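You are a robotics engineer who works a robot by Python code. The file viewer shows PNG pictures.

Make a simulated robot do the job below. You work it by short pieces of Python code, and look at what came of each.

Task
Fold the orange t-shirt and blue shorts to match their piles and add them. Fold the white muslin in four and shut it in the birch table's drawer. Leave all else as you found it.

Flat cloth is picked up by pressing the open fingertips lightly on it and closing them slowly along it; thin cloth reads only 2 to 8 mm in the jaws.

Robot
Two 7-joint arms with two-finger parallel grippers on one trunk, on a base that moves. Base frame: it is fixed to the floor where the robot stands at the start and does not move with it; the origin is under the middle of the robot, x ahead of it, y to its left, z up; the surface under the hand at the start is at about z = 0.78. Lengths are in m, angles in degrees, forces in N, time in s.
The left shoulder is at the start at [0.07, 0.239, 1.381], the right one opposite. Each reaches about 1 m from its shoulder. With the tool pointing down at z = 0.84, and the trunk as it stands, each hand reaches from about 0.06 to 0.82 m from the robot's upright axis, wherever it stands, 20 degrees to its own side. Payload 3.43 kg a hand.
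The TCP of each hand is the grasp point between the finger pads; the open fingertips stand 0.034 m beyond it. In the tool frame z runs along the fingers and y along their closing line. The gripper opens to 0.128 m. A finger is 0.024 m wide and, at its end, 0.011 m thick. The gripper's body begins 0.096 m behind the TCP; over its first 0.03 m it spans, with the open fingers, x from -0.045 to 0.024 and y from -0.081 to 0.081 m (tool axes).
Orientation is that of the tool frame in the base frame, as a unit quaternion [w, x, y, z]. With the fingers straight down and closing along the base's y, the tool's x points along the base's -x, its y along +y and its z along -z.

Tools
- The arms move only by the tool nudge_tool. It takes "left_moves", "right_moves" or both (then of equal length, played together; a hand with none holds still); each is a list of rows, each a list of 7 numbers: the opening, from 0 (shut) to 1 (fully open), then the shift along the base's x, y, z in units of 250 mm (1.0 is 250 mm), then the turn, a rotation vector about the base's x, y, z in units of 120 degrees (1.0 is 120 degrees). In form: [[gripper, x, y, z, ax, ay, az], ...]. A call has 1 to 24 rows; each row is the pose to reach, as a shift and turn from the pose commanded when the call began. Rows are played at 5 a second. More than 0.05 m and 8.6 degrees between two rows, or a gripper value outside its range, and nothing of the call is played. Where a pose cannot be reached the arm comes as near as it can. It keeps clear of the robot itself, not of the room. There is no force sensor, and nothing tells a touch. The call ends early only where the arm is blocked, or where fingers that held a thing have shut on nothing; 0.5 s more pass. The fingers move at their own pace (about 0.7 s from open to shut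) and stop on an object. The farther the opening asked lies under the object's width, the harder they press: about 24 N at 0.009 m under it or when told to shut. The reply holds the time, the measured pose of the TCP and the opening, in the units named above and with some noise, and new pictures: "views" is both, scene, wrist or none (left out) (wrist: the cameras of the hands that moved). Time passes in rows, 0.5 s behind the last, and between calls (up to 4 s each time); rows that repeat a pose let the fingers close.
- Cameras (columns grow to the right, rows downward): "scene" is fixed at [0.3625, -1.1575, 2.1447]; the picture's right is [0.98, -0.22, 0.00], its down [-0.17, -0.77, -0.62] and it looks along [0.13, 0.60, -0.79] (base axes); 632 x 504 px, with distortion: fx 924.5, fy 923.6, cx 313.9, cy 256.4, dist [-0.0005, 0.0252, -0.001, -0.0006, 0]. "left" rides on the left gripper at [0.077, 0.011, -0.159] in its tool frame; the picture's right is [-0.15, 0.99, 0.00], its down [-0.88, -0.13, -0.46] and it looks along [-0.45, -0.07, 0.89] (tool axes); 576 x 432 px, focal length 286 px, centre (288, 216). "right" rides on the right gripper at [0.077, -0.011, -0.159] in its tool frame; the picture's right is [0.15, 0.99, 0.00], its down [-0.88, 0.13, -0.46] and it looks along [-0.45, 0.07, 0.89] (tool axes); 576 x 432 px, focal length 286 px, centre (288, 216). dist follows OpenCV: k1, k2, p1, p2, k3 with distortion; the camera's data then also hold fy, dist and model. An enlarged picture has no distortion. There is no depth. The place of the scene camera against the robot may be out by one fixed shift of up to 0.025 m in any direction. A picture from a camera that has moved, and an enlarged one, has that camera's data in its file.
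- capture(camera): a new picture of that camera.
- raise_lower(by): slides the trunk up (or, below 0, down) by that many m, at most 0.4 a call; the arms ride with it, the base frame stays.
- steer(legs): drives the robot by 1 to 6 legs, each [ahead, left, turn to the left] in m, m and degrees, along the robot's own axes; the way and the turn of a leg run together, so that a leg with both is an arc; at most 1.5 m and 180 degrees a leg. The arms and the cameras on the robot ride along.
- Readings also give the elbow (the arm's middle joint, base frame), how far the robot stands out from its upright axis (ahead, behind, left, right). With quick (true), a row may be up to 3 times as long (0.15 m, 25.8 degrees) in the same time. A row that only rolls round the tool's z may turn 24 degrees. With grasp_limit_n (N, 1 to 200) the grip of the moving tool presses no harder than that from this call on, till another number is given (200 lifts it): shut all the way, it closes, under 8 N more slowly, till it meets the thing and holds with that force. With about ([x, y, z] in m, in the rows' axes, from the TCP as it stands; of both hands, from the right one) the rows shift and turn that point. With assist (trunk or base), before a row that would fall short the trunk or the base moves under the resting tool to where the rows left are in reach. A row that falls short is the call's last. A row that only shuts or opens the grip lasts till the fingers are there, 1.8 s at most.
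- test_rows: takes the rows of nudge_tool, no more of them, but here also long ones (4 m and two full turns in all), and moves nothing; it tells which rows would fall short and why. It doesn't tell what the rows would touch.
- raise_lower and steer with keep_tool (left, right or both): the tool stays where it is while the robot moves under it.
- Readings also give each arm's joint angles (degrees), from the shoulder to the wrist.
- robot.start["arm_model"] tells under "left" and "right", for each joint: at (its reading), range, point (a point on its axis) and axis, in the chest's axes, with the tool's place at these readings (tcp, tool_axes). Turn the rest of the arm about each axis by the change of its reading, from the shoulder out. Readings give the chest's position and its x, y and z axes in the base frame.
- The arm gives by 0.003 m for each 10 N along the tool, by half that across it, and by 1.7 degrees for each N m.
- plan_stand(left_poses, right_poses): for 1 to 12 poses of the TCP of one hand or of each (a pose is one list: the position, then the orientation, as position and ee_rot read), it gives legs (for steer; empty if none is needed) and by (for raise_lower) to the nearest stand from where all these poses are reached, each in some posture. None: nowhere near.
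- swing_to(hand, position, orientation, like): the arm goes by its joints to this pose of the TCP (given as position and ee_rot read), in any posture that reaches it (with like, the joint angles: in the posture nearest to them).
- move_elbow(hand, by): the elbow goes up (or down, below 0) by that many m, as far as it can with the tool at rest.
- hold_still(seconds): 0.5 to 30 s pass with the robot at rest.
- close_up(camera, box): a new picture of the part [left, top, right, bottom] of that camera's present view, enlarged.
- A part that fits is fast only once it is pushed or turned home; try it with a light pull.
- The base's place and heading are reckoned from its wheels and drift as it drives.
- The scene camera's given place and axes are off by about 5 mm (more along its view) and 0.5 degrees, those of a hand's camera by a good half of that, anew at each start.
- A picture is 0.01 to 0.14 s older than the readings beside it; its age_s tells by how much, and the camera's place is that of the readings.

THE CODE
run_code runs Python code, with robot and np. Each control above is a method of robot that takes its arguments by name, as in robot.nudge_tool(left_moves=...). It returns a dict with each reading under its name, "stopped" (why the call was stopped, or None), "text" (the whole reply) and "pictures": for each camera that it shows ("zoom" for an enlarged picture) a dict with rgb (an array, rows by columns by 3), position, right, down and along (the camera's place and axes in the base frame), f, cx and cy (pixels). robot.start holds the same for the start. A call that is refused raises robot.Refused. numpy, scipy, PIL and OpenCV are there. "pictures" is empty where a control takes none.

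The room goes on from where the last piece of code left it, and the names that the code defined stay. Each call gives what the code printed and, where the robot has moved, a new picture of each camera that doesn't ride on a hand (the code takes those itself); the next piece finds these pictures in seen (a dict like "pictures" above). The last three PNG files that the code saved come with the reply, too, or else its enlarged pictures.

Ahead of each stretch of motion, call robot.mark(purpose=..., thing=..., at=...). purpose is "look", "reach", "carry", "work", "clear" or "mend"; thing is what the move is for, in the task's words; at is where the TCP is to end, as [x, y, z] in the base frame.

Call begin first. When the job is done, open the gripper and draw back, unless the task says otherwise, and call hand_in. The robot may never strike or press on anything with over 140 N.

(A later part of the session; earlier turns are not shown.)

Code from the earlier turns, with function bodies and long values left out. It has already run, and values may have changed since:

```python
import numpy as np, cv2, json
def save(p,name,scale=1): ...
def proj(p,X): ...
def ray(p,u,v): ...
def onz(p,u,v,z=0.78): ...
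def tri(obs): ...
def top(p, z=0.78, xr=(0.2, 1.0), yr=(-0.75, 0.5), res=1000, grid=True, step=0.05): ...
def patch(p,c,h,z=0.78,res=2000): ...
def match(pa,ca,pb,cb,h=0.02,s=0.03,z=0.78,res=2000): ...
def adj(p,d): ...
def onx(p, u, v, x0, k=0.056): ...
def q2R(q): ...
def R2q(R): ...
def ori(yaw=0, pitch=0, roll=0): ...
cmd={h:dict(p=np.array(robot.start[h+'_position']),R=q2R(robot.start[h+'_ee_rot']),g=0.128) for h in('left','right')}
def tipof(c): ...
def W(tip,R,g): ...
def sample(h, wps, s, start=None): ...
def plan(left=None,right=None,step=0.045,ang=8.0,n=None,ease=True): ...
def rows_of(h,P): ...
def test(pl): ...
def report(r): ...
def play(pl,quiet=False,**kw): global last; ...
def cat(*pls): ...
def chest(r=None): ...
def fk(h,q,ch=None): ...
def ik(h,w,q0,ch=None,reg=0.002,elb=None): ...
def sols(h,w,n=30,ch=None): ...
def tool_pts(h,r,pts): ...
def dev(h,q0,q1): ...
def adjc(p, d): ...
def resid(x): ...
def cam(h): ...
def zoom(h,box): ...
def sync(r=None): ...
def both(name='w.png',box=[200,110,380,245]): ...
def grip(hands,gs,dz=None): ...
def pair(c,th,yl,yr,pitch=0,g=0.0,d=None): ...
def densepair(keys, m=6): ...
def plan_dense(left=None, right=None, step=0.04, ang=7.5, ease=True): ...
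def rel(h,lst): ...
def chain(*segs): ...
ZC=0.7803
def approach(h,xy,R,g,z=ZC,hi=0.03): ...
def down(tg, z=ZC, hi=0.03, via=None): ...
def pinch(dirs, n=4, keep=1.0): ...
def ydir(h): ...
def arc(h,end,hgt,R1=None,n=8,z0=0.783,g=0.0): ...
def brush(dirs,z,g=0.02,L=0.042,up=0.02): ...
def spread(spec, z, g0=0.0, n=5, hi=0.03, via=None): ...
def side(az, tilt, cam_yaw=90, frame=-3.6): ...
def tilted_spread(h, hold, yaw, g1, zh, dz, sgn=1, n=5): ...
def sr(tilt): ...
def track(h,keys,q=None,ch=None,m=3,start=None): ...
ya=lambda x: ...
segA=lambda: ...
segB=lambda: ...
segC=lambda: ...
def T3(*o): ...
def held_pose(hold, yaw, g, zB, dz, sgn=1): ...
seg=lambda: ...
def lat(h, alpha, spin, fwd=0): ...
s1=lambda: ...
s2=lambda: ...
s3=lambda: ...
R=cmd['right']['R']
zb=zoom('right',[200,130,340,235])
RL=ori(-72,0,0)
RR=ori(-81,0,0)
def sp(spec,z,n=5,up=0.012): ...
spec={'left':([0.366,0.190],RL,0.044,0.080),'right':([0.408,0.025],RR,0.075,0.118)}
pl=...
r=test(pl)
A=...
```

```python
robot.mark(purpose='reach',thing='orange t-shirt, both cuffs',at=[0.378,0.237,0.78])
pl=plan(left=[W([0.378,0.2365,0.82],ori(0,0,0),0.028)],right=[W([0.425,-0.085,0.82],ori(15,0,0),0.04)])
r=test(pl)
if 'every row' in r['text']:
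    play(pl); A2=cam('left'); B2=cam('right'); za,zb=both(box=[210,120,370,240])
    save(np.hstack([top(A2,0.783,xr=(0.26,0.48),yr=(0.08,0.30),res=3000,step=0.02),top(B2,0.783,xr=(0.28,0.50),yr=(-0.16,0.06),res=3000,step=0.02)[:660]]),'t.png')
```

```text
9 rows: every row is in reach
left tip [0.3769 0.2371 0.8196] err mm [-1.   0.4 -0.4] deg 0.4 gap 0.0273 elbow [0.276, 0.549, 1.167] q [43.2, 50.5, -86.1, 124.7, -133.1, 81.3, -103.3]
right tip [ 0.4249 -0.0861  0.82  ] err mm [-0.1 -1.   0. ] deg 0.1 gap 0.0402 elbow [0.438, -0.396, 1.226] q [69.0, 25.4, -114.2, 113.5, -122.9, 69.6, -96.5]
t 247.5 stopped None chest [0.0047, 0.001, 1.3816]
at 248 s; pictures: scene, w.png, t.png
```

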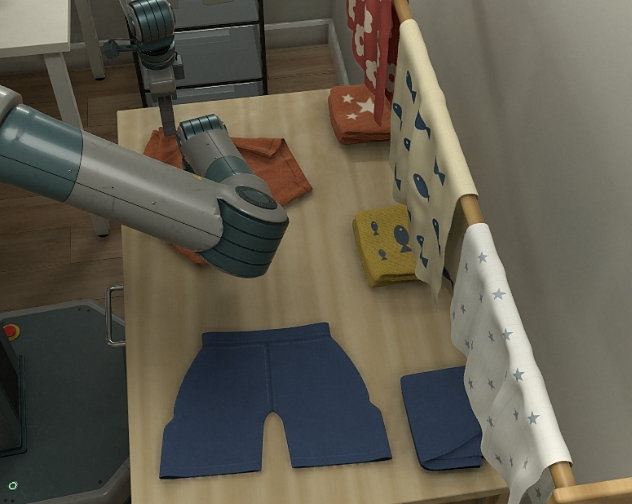

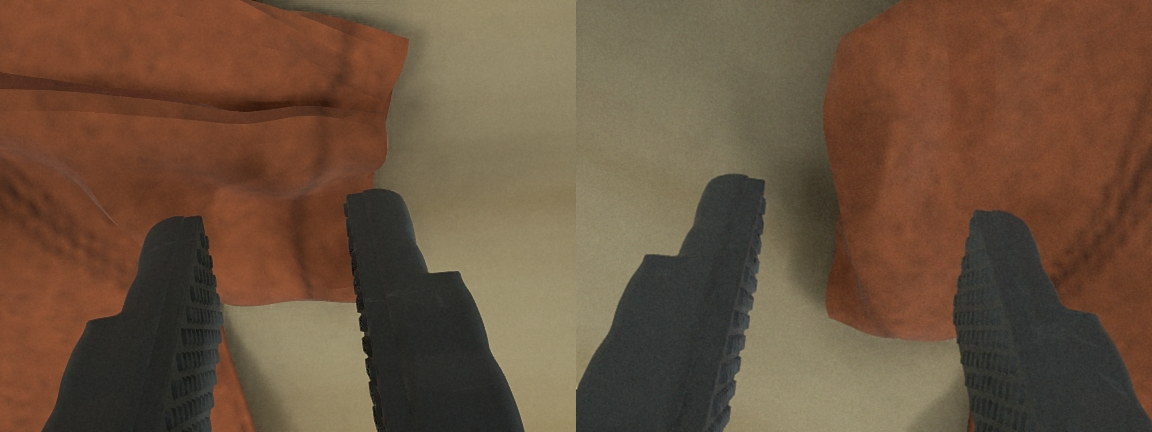

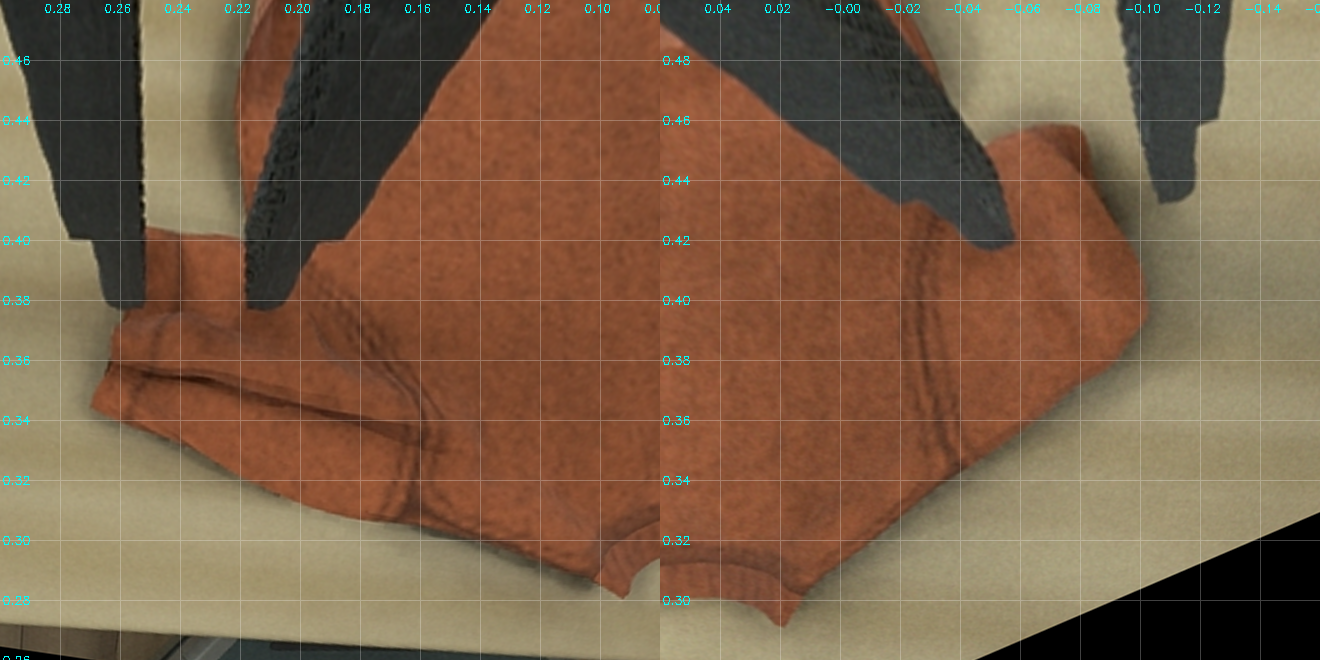

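```python
robot.mark(purpose='reach',thing='orange t-shirt, both cuffs',at=[0.378,0.233,0.814])
RL=ori(0);RR=ori(18)
pl=chain(lambda:{'left':[W([0.378,0.235,0.803],RL,0.028),W([0.378,0.2335,0.789],RL,0.028),W([0.378,0.2335,0.7835],RL,0.028),W([0.378,0.2335,ZC],RL,0.028)],
                 'right':[W([0.421,-0.085,0.803],ori(17),0.04),W([0.418,-0.085,0.789],RR,0.04),W([0.418,-0.085,0.7835],RR,0.04),W([0.418,-0.085,ZC],RR,0.04)]})
play(pl)
pl=pinch({'left':[0,-1],'right':[-0.309,0.951]},n=4)
play(pl); za,zb=both(box=[210,120,370,240])
```

```text
left tip [0.3764 0.2339 0.7824] err mm [-1.4  0.1  2.1] deg 0.6 gap 0.0273 elbow [0.272, 0.539, 1.15] q [40.8, 48.6, -87.3, 119.7, -135.9, 77.9, -104.4]
right tip [ 0.4176 -0.0856  0.7827] err mm [-0.4 -0.5  2.4] deg 0.3 gap 0.0402 elbow [0.432, -0.388, 1.204] q [65.9, 24.1, -116.0, 109.5, -125.7, 67.0, -99.6]
t 248.7 stopped None chest [0.0038, 0.0007, 1.3819]
left tip [0.3773 0.2229 0.7824] err mm [-0.8  1.1  2.1] deg 0.5 gap 0.0035 elbow [0.277, 0.531, 1.144] q [40.8, 47.1, -87.3, 119.7, -136.5, 78.9, -103.3]
right tip [ 0.4128 -0.0688  0.7825] err mm [ 0.5 -0.9  2.2] deg 0.1 gap 0.0043 elbow [0.435, -0.374, 1.199] q [65.3, 22.2, -115.6, 109.1, -125.7, 67.8, -98.3]
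t 249.9 stopped None chest [0.0039, 0.0009, 1.3816]
at 250 s; pictures: scene, w.png
```

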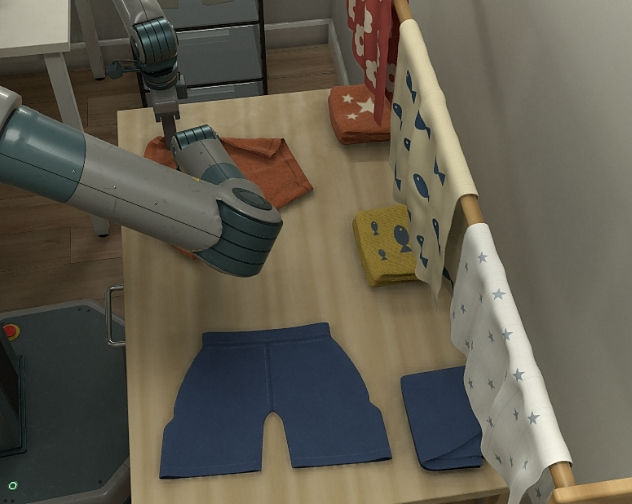

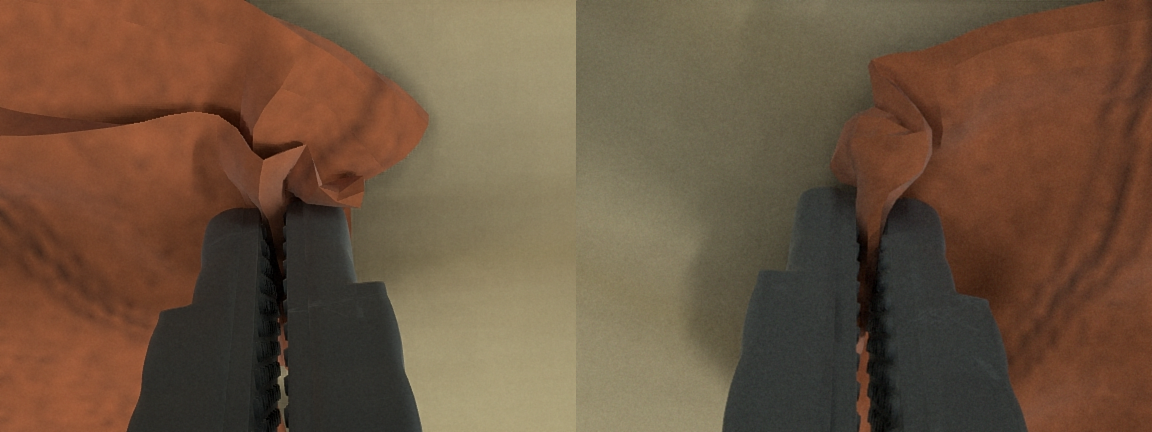

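```python
th=np.radians(11); U=np.array([np.cos(th),np.sin(th)]); V=np.array([-np.sin(th),np.cos(th)]); O=np.array([0.287,0.052])
def uv(u,v,z): return [*(O+u*U+v*V),z]
tR=tipof(cmd['right']); print((tR[:2]-O)@U,(tR[:2]-O)@V)
endR=uv((tR[:2]-O)@U,-0.012,0.794)
robot.mark(purpose='work',thing='orange t-shirt, fold right side',at=[endR[0],endR[1],0.828])
aR=arc('right',endR,0.052,ori(11,0,-12),n=9)
tL=tipof(cmd['left']).copy(); tL[2]=0.786
aL=[W(tL,ori(0,0,-22*min(1,(i+1)/5)),0) for i in range(9)]
pl={'left':aL,'right':aR}
r=test(pl)
if 'every row' in r['text']:
    play(pl); A=cam('left'); B=cam('right'); save(A,'l.png',2)
    save(np.hstack([top(p,0.785,xr=(0.24,0.70),yr=(-0.12,0.32),res=1500,step=0.025) for p in (A,B)]),'t.png')
```

```text
0.10025878665357713 -0.14161412876811585
9 rows: every row is in reach
left tip [0.377  0.2223 0.7871] err mm [-1.   0.8  1.1] deg 0.0 gap 0.0035 elbow [0.223, 0.588, 1.183] q [36.8, 58.6, -83.7, 116.4, -122.1, 49.2, -121.4]
right tip [0.3876 0.0585 0.7946] err mm [-0.2 -0.9  0.6] deg 0.3 gap 0.0043 elbow [0.447, -0.198, 1.179] q [63.5, -1.5, -113.5, 94.8, -116.9, 83.5, -85.2]
t 252.3 stopped None chest [0.0041, 0.0024, 1.3816]
at 252 s; pictures: scene, l.png, t.png
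```

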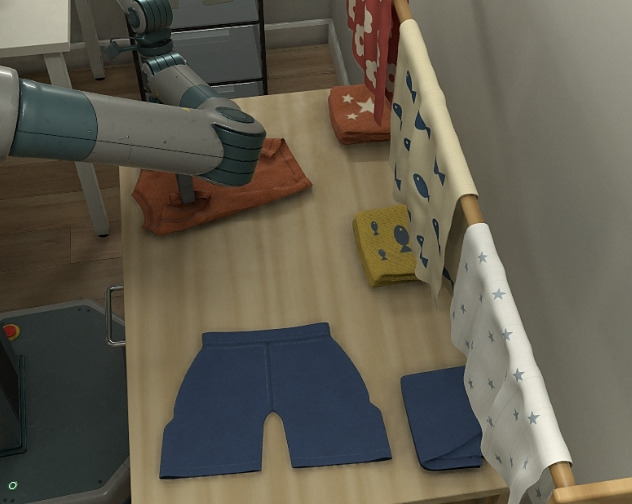

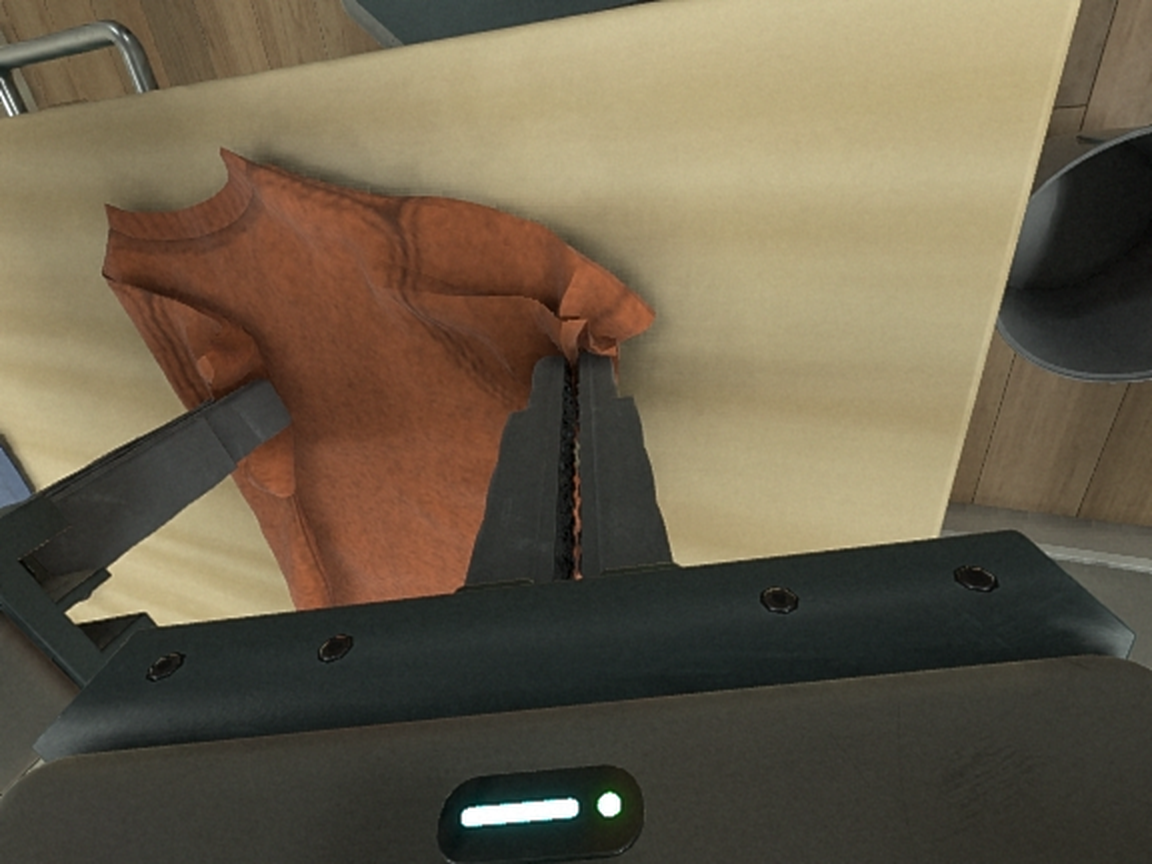

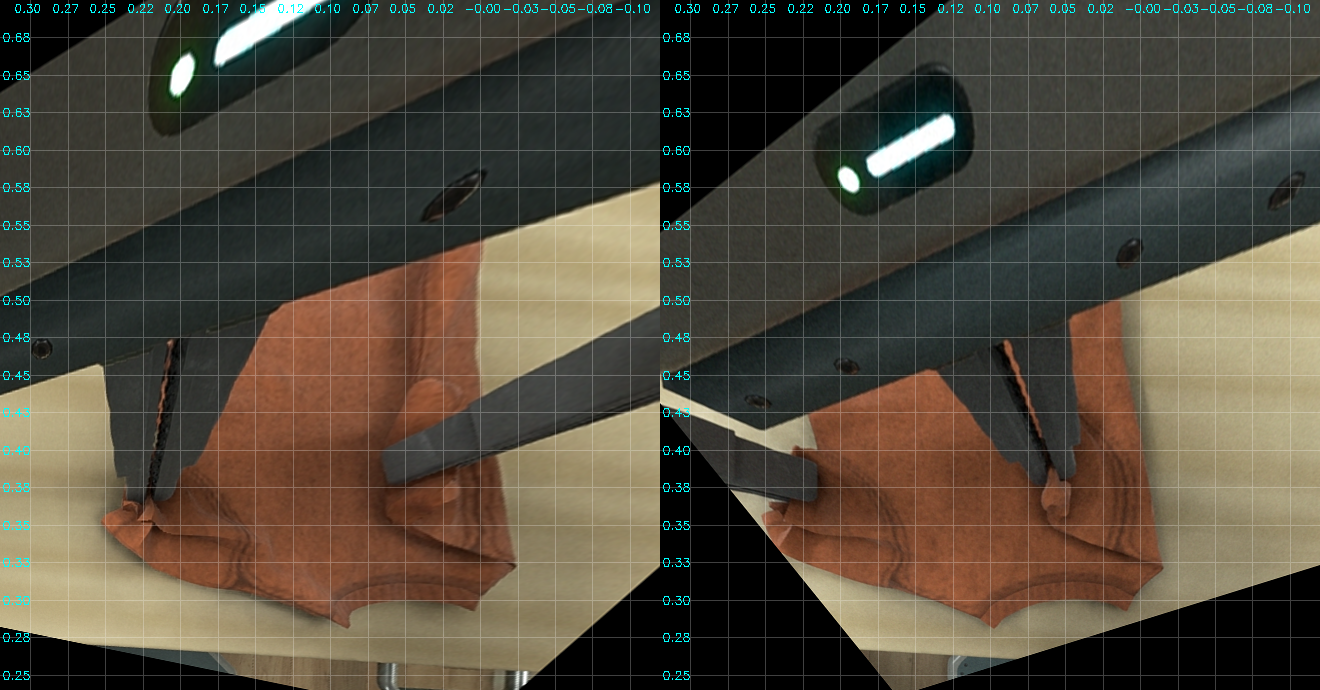

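```python
robot.mark(purpose='clear',thing='orange t-shirt, right cuff',at=[0.42,-0.06,0.90])
t=tipof(cmd['right']).copy(); R=cmd['right']['R']; V3=np.r_[V,0]
pl=chain(lambda:{'right':[W(t+V3*0.005,R,0.014),W(t+V3*0.012,R,0.03),W(t+V3*0.018+[0,0,0.002],R,0.046)]},
  lambda:plan(right=[W(t+V3*0.018+[0,0,0.04],ori(11,0,-8),0.046),W([0.43,-0.05,0.87],ori(8,0,22),0.046)]))
r=test(pl)
if 'every row' in r['text']:
    play(pl); A=cam('left'); B=cam('right'); save(A,'l.png',2); save(B,'r.png',2)
```

```text
10 rows: every row is in reach
left tip [0.3771 0.2221 0.7871] err mm [-0.9  0.6  1.1] deg 0.0 gap 0.0035 elbow [0.223, 0.588, 1.183] q [36.8, 58.6, -83.7, 116.3, -122.0, 49.1, -121.5]
right tip [ 0.4299 -0.0508  0.8707] err mm [-0.2 -0.8  0.7] deg 0.2 gap 0.0462 elbow [0.396, -0.473, 1.227] q [66.0, 37.1, -105.6, 119.5, -122.8, 52.9, -98.5]
t 254.8 stopped None chest [0.0041, 0.001, 1.3816]
at 255 s; pictures: scene, l.png, r.png
```

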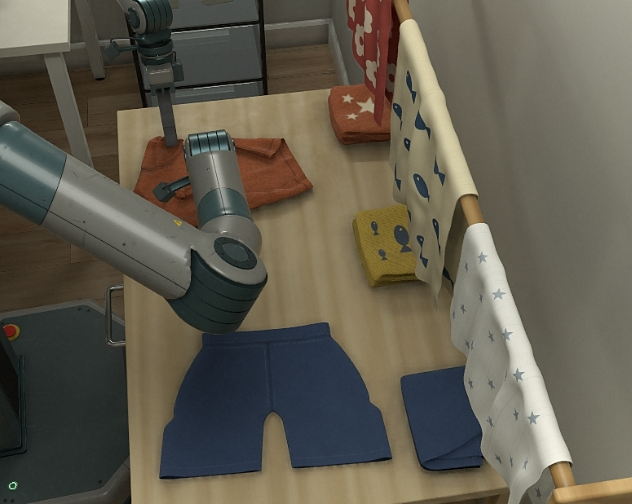

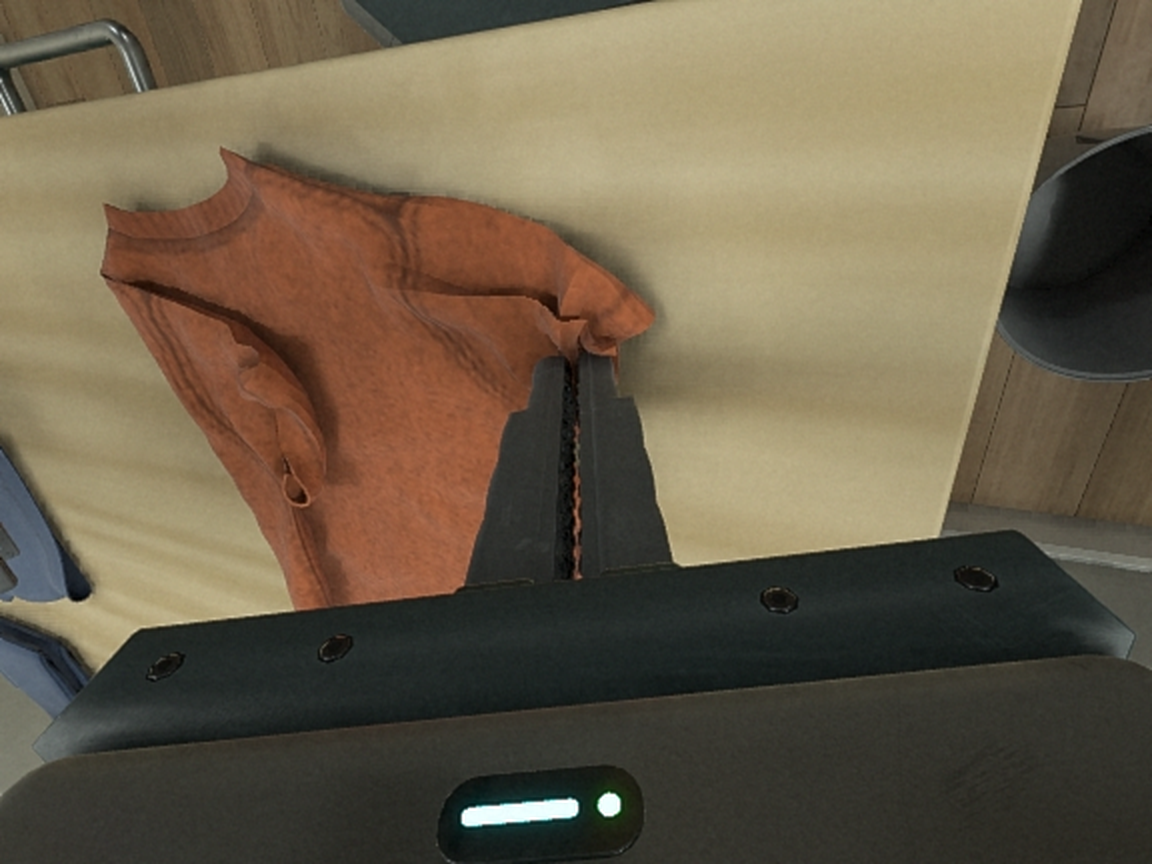

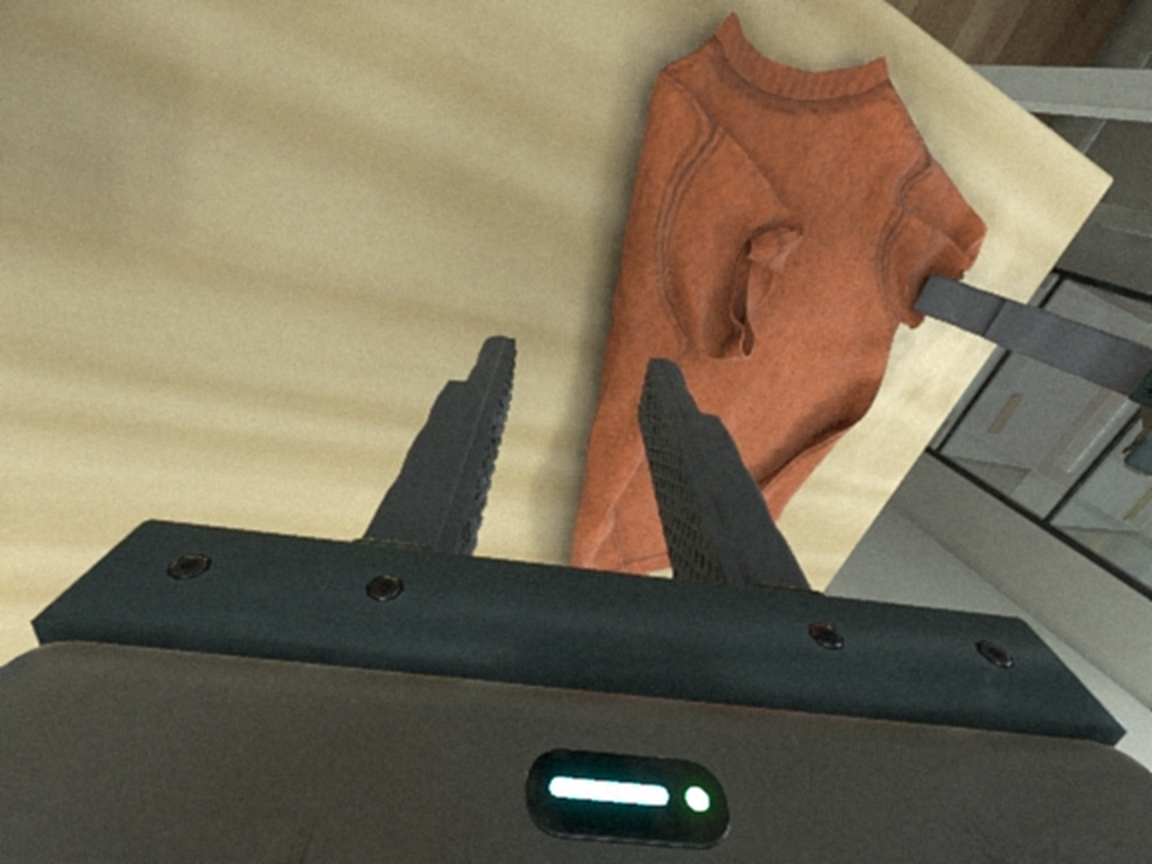

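```python
def tuv(X): X=np.array(X); return np.array([(X[:2]-O)@U,(X[:2]-O)@V,X[2]]).round(4)
za=zoom('left',[90,130,200,270]); zb=zoom('right',[310,90,420,200]); 
print(za['rgb'].shape,zb['rgb'].shape)
save(za,'a.png',1.5); save(zb,'b.png',1.5)
print(tuv(T3((A,303,505,2),(B,750,355,2))))
print(tuv(T3((A,247,365,2),(B,752,250,2))))
```

```text
(432, 576, 3) (432, 576, 3)
[0.4313 0.0833 0.8094] [0.0002 0.0002]
[0.1477 0.0032 0.8094]
[0.3736 0.0653 0.7954] [0.0067 0.0067]
[ 0.0876 -0.0034  0.7954]
at 255 s; pictures: a.png, b.png
```

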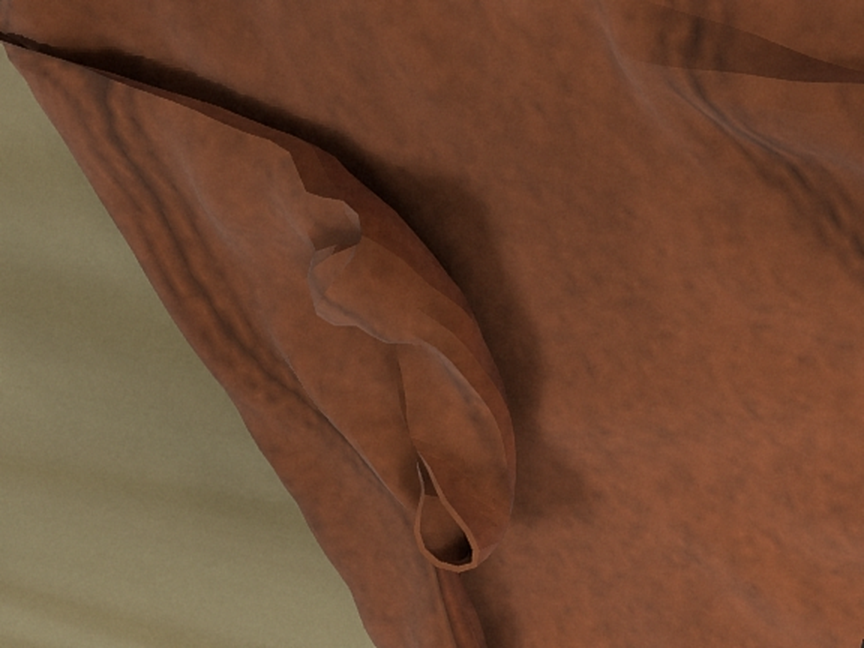

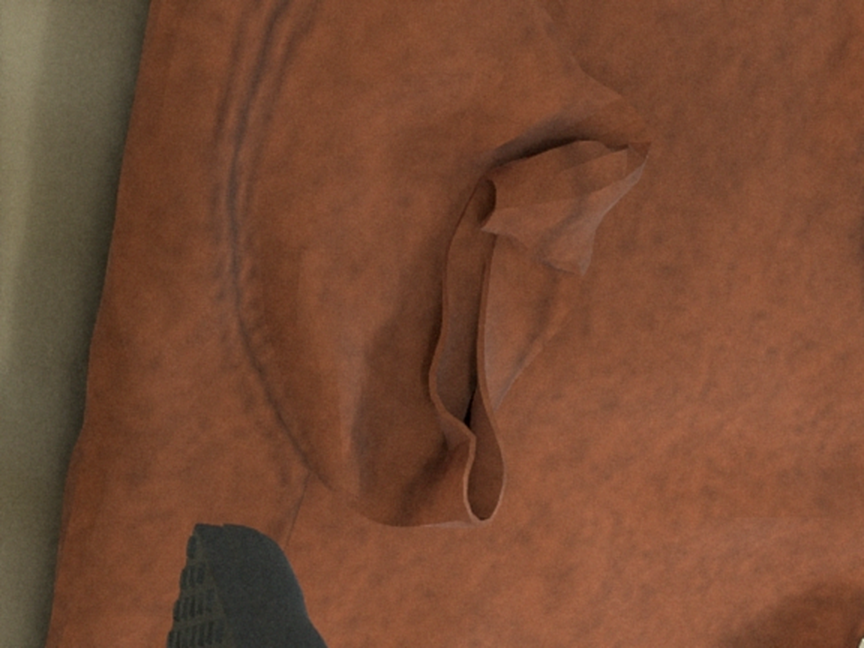

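```python
p=uv(0.105,-0.05,0.785)
robot.mark(purpose='work',thing='orange t-shirt, smooth right sleeve',at=[p[0],p[1],0.82])
pl=chain(lambda:spread({'right':(p[:2],V,ori(11,0,0),0.088)},z=0.7852,n=6,hi=0.04),
  lambda:plan(right=[W(uv(0.11,-0.012,0.835),ori(11,0,4),0.08),W([0.43,-0.05,0.87],ori(8,0,22),0.046)]))
r=test(pl)
if 'every row' in r['text']:
    play(pl); A=cam('left'); B=cam('right'); save(A,'l.png',2); save(B,'r.png',2)
```

```text
19 rows: every row is in reach
left tip [0.3772 0.222  0.787 ] err mm [-0.8  0.5  1. ] deg 0.1 gap 0.0035 elbow [0.223, 0.588, 1.183] q [36.8, 58.6, -83.7, 116.3, -122.1, 49.1, -121.4]
right tip [ 0.4296 -0.0505  0.8708] err mm [-0.3 -0.7  0.8] deg 0.3 gap 0.0456 elbow [0.393, -0.474, 1.223] q [65.1, 37.4, -104.5, 119.4, -122.2, 53.2, -99.4]
t 259.2 stopped None chest [0.0042, 0.0008, 1.3816]
at 259 s; pictures: scene, l.png, r.png
```

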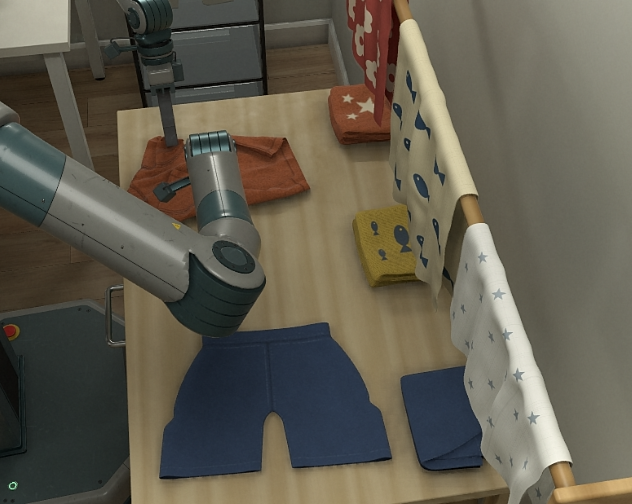

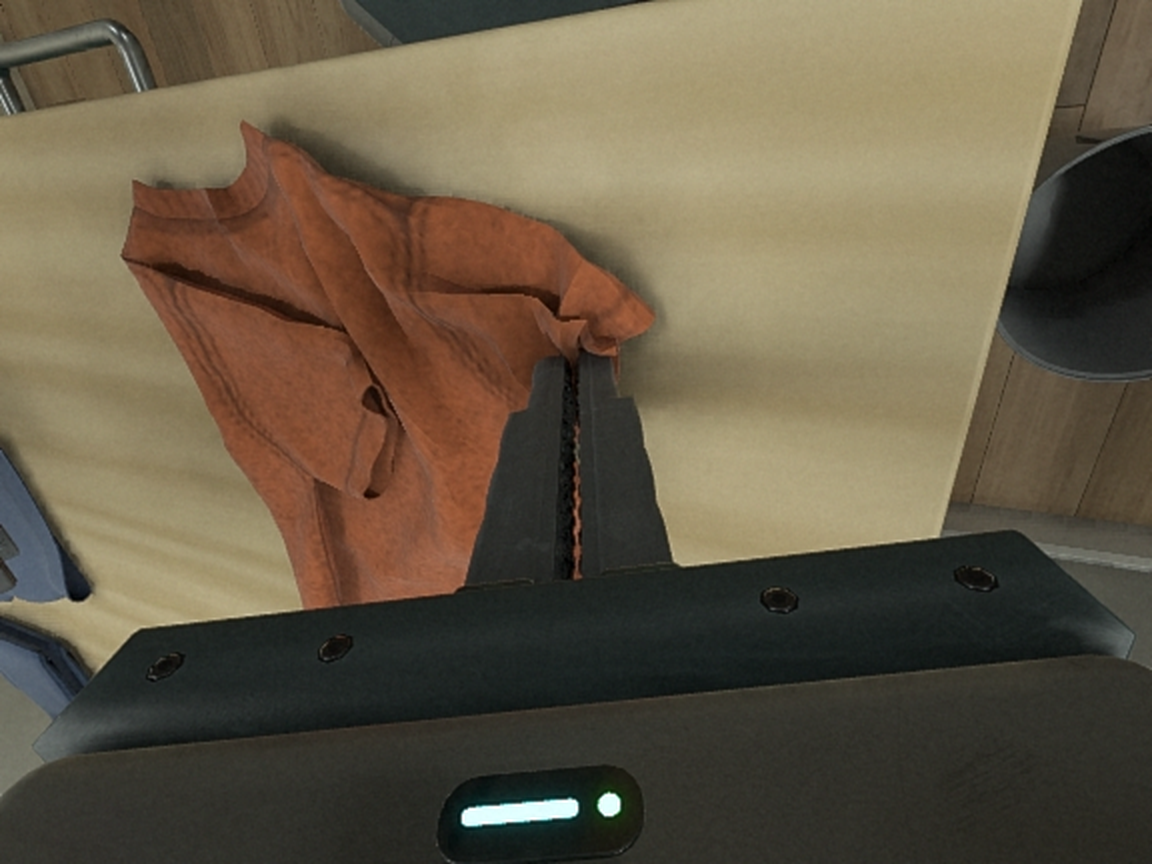

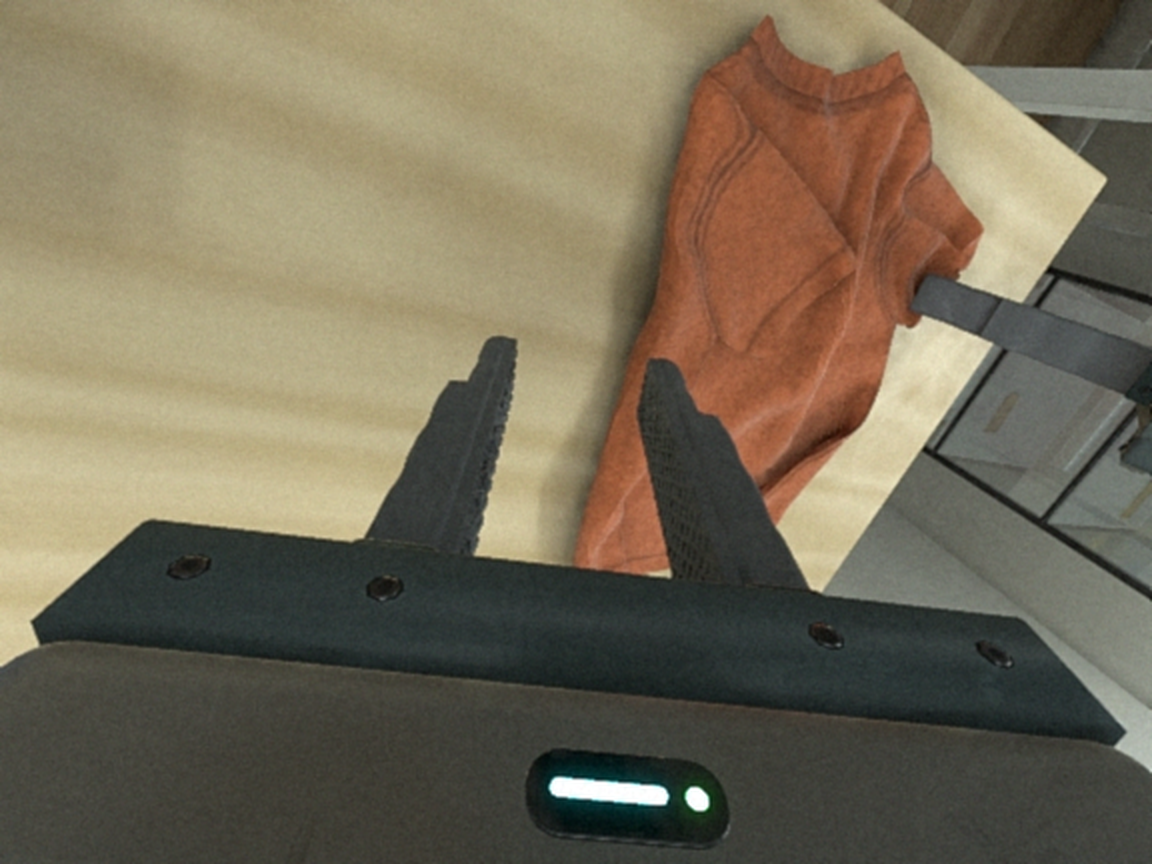

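```python
save(np.hstack([top(p,0.785,xr=(0.24,0.66),yr=(-0.06,0.28),res=2000,step=0.02) for p in (A,B)]),'t.png')
```

```text
at 259 s; pictures: t.png
```

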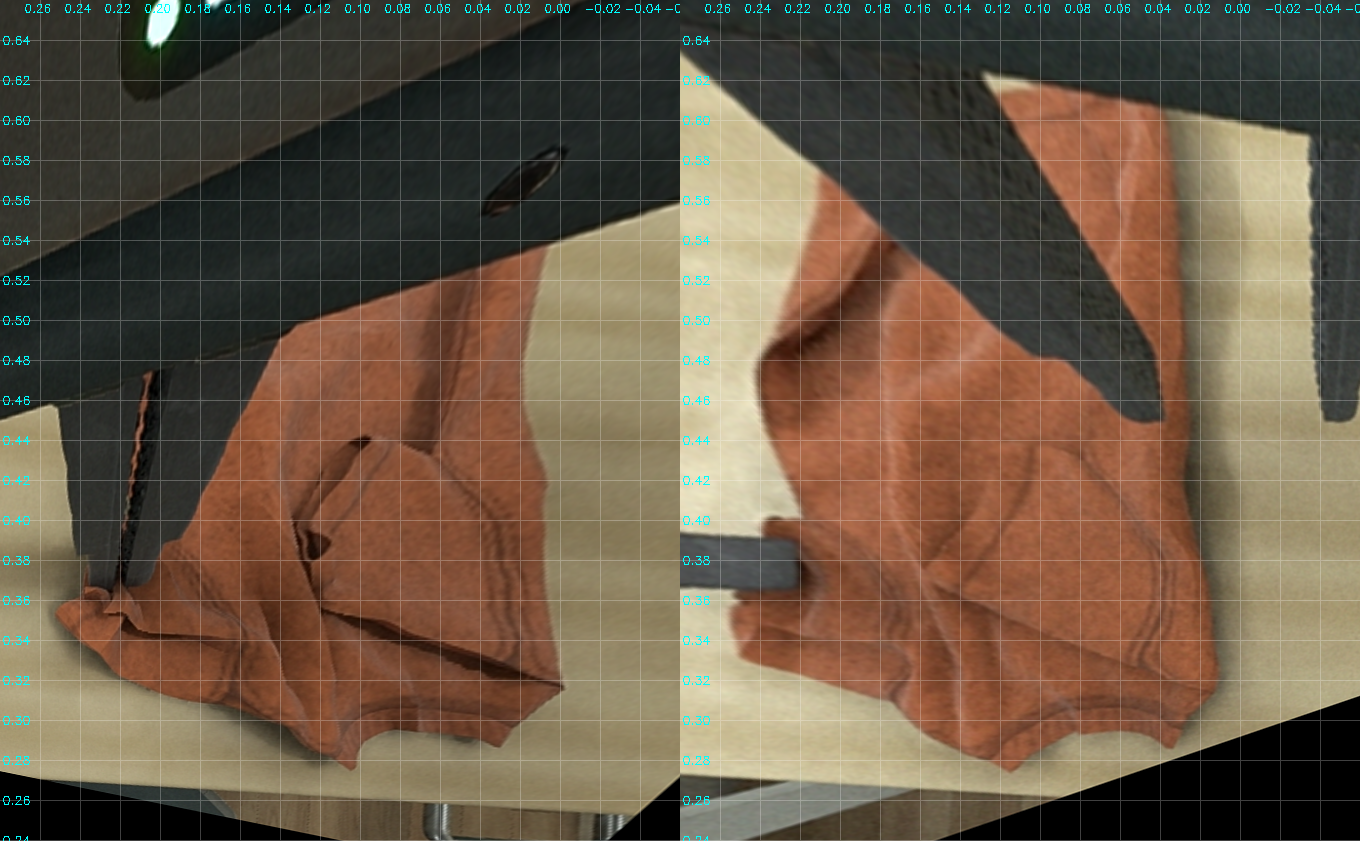

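```python
robot.mark(purpose='mend',thing='orange t-shirt, pull out the chest ridge',at=[0.37,0.25,0.82])
RR=ori(10,0,0)
pl=down({'right':([0.372,0.052],RR,0.02,0.7845)},hi=0.04)
play(pl)
tL=tipof(cmd['left']).copy()
pl=plan(left=[W(tL+[-0.008,0.027,0.003],ori(0,0,-22),0)],n=4)
play(pl); A=cam('left'); save(A,'l.png',2)
```

```text
left tip [0.3772 0.2221 0.787 ] err mm [-0.9  0.6  1. ] deg 0.2 gap 0.0035 elbow [0.223, 0.588, 1.183] q [36.8, 58.6, -83.7, 116.5, -122.2, 49.3, -121.3]
right tip [0.3716 0.051  0.7855] err mm [-0.3 -1.   1. ] deg 0.2 gap 0.0197 elbow [0.436, -0.266, 1.158] q [60.3, 7.6, -111.3, 104.1, -126.0, 75.7, -83.1]
t 261.2 stopped None chest [0.0041, 0.002, 1.3808]
left tip [0.3692 0.2488 0.789 ] err mm [-0.9  0.3 -0. ] deg 0.2 gap 0.0035 elbow [0.209, 0.603, 1.199] q [36.3, 62.1, -83.9, 116.8, -120.2, 47.1, -124.5]
right tip [0.3716 0.051  0.7854] err mm [-0.3 -1.1  0.9] deg 0.2 gap 0.0197 elbow [0.436, -0.266, 1.158] q [60.3, 7.7, -111.3, 104.1, -126.0, 75.6, -83.1]
t 262.5 stopped None chest [0.0042, 0.0022, 1.3808]
at 263 s; pictures: scene, l.png
```

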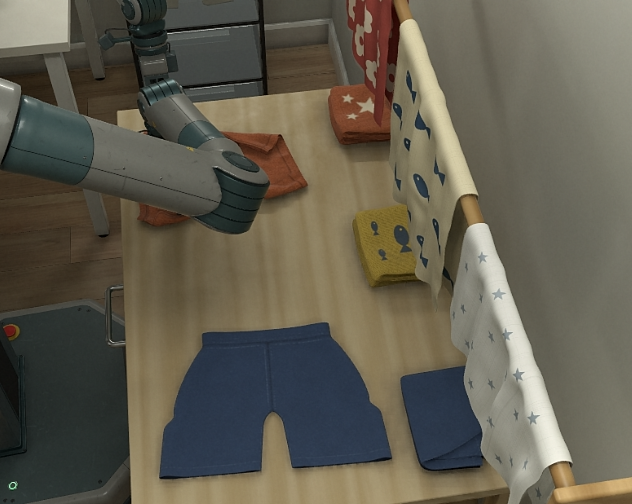

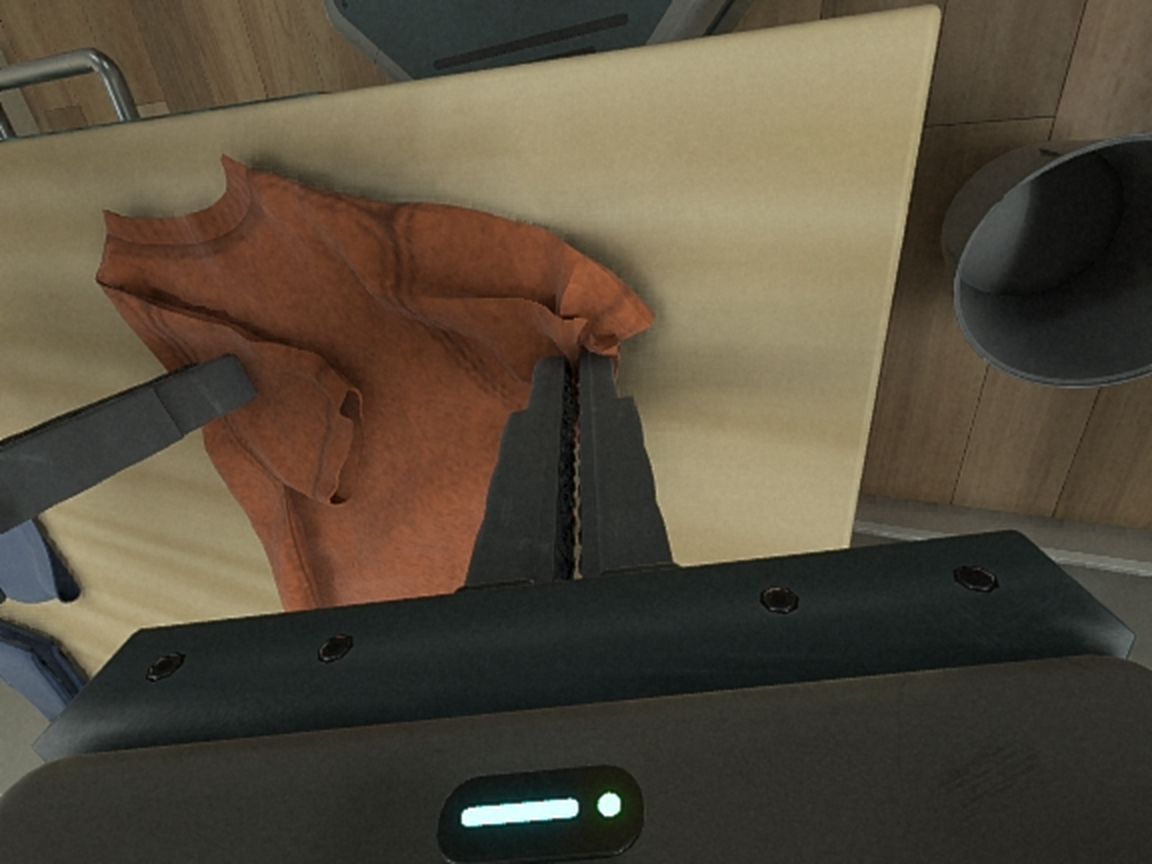

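```python
robot.mark(purpose='work',thing='orange t-shirt, hold down right flap',at=[0.375,0.02,0.815])
pl=chain(lambda:plan(right=[W([0.373,0.05,0.80],ori(8,0,12),0.016),W([0.376,0.045,0.802],ori(6,0,36),0.0),W([0.378,0.042,0.795],ori(6,0,45),0.0)]),
         lambda:{'right':[W([0.378,0.042,0.7895],ori(6,0,45),0.0)]})
r=test(pl)
if 'every row' in r['text']:
    play(pl); A=cam('left'); B=cam('right'); zs=zoom('scene',[120,105,330,272])
    save(np.hstack([top(p,0.785,xr=(0.24,0.66),yr=(-0.04,0.28),res=1600,step=0.02) for p in (A,B,zs)]),'t.png')
```

```text
8 rows: every row is in reach
left tip [0.369  0.2492 0.789 ] err mm [-1.1  0.6  0.1] deg 0.2 gap 0.0035 elbow [0.208, 0.603, 1.199] q [36.3, 62.2, -83.9, 116.7, -120.1, 47.0, -124.7]
right tip [0.3775 0.0411 0.7918] err mm [-0.4 -1.   2.3] deg 0.2 gap 0.0 elbow [0.35, -0.453, 1.134] q [50.1, 33.9, -107.4, 107.7, -136.0, 22.4, -98.0]
t 264.8 stopped None chest [0.0037, 0.0011, 1.3809]
at 265 s; pictures: scene, t.png
```

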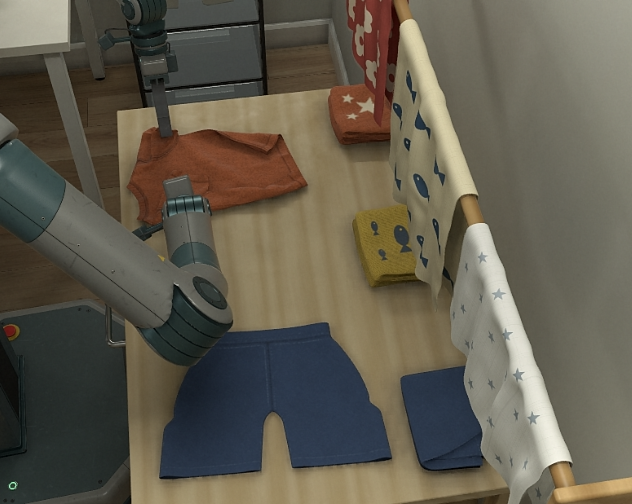

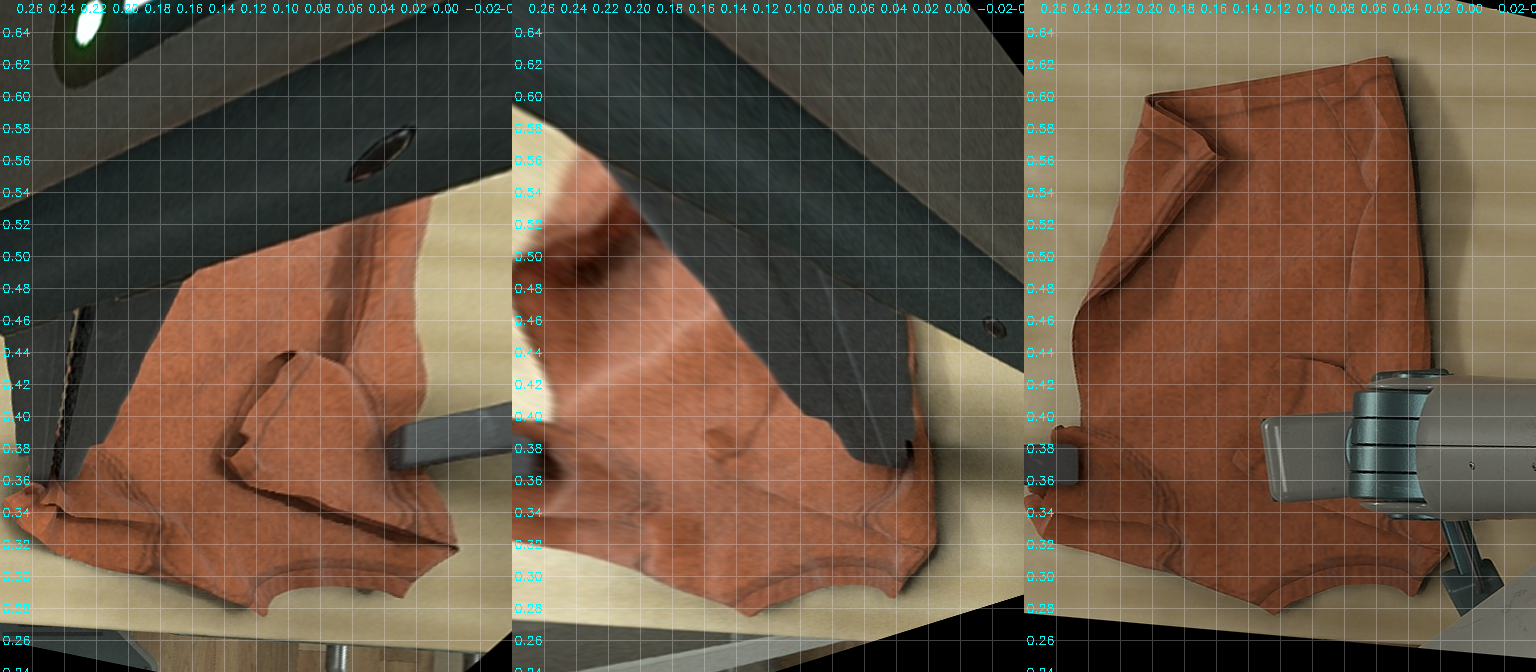

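```python
th=np.radians(8.4); U=np.array([np.cos(th),np.sin(th)]); V=np.array([-np.sin(th),np.cos(th)]); O=np.array([0.2825,0.078])
tL=tipof(cmd['left']); print(tuv(tL))
endL=uv(tuv(tL)[0],0.002,0.798)
robot.mark(purpose='work',thing='orange t-shirt, fold left side',at=[endL[0],endL[1],0.83])
pl={'left':arc('left',endL,0.06,ori(8,0,-6),n=10,z0=0.787)}
r=test(pl)
if 'every row' in r['text']:
    play(pl); A=cam('left'); B=cam('right'); zs=zoom('scene',[120,105,330,272]); save(A,'l.png',2)
    save(np.hstack([top(p,0.785,xr=(0.24,0.66),yr=(-0.04,0.28),res=1600,step=0.02) for p in (A,B,zs)]),'t.png')
```

```text
[0.1115 0.1559 0.789 ]
10 rows: every row is in reach
left tip [0.3913 0.0961 0.798 ] err mm [-1.2 -0.4 -0. ] deg 0.5 gap 0.0035 elbow [0.324, 0.452, 1.1069] q [42.5, 34.0, -86.2, 117.2, -134.8, 81.7, -89.0]
right tip [0.3776 0.0408 0.7917] err mm [-0.3 -1.3  2.2] deg 0.3 gap 0.0 elbow [0.349, -0.453, 1.134] q [50.0, 33.9, -107.4, 107.8, -136.0, 22.3, -98.0]
t 267.3 stopped None chest [0.0041, 0.0001, 1.3805]
at 268 s; pictures: scene, l.png, t.png
```

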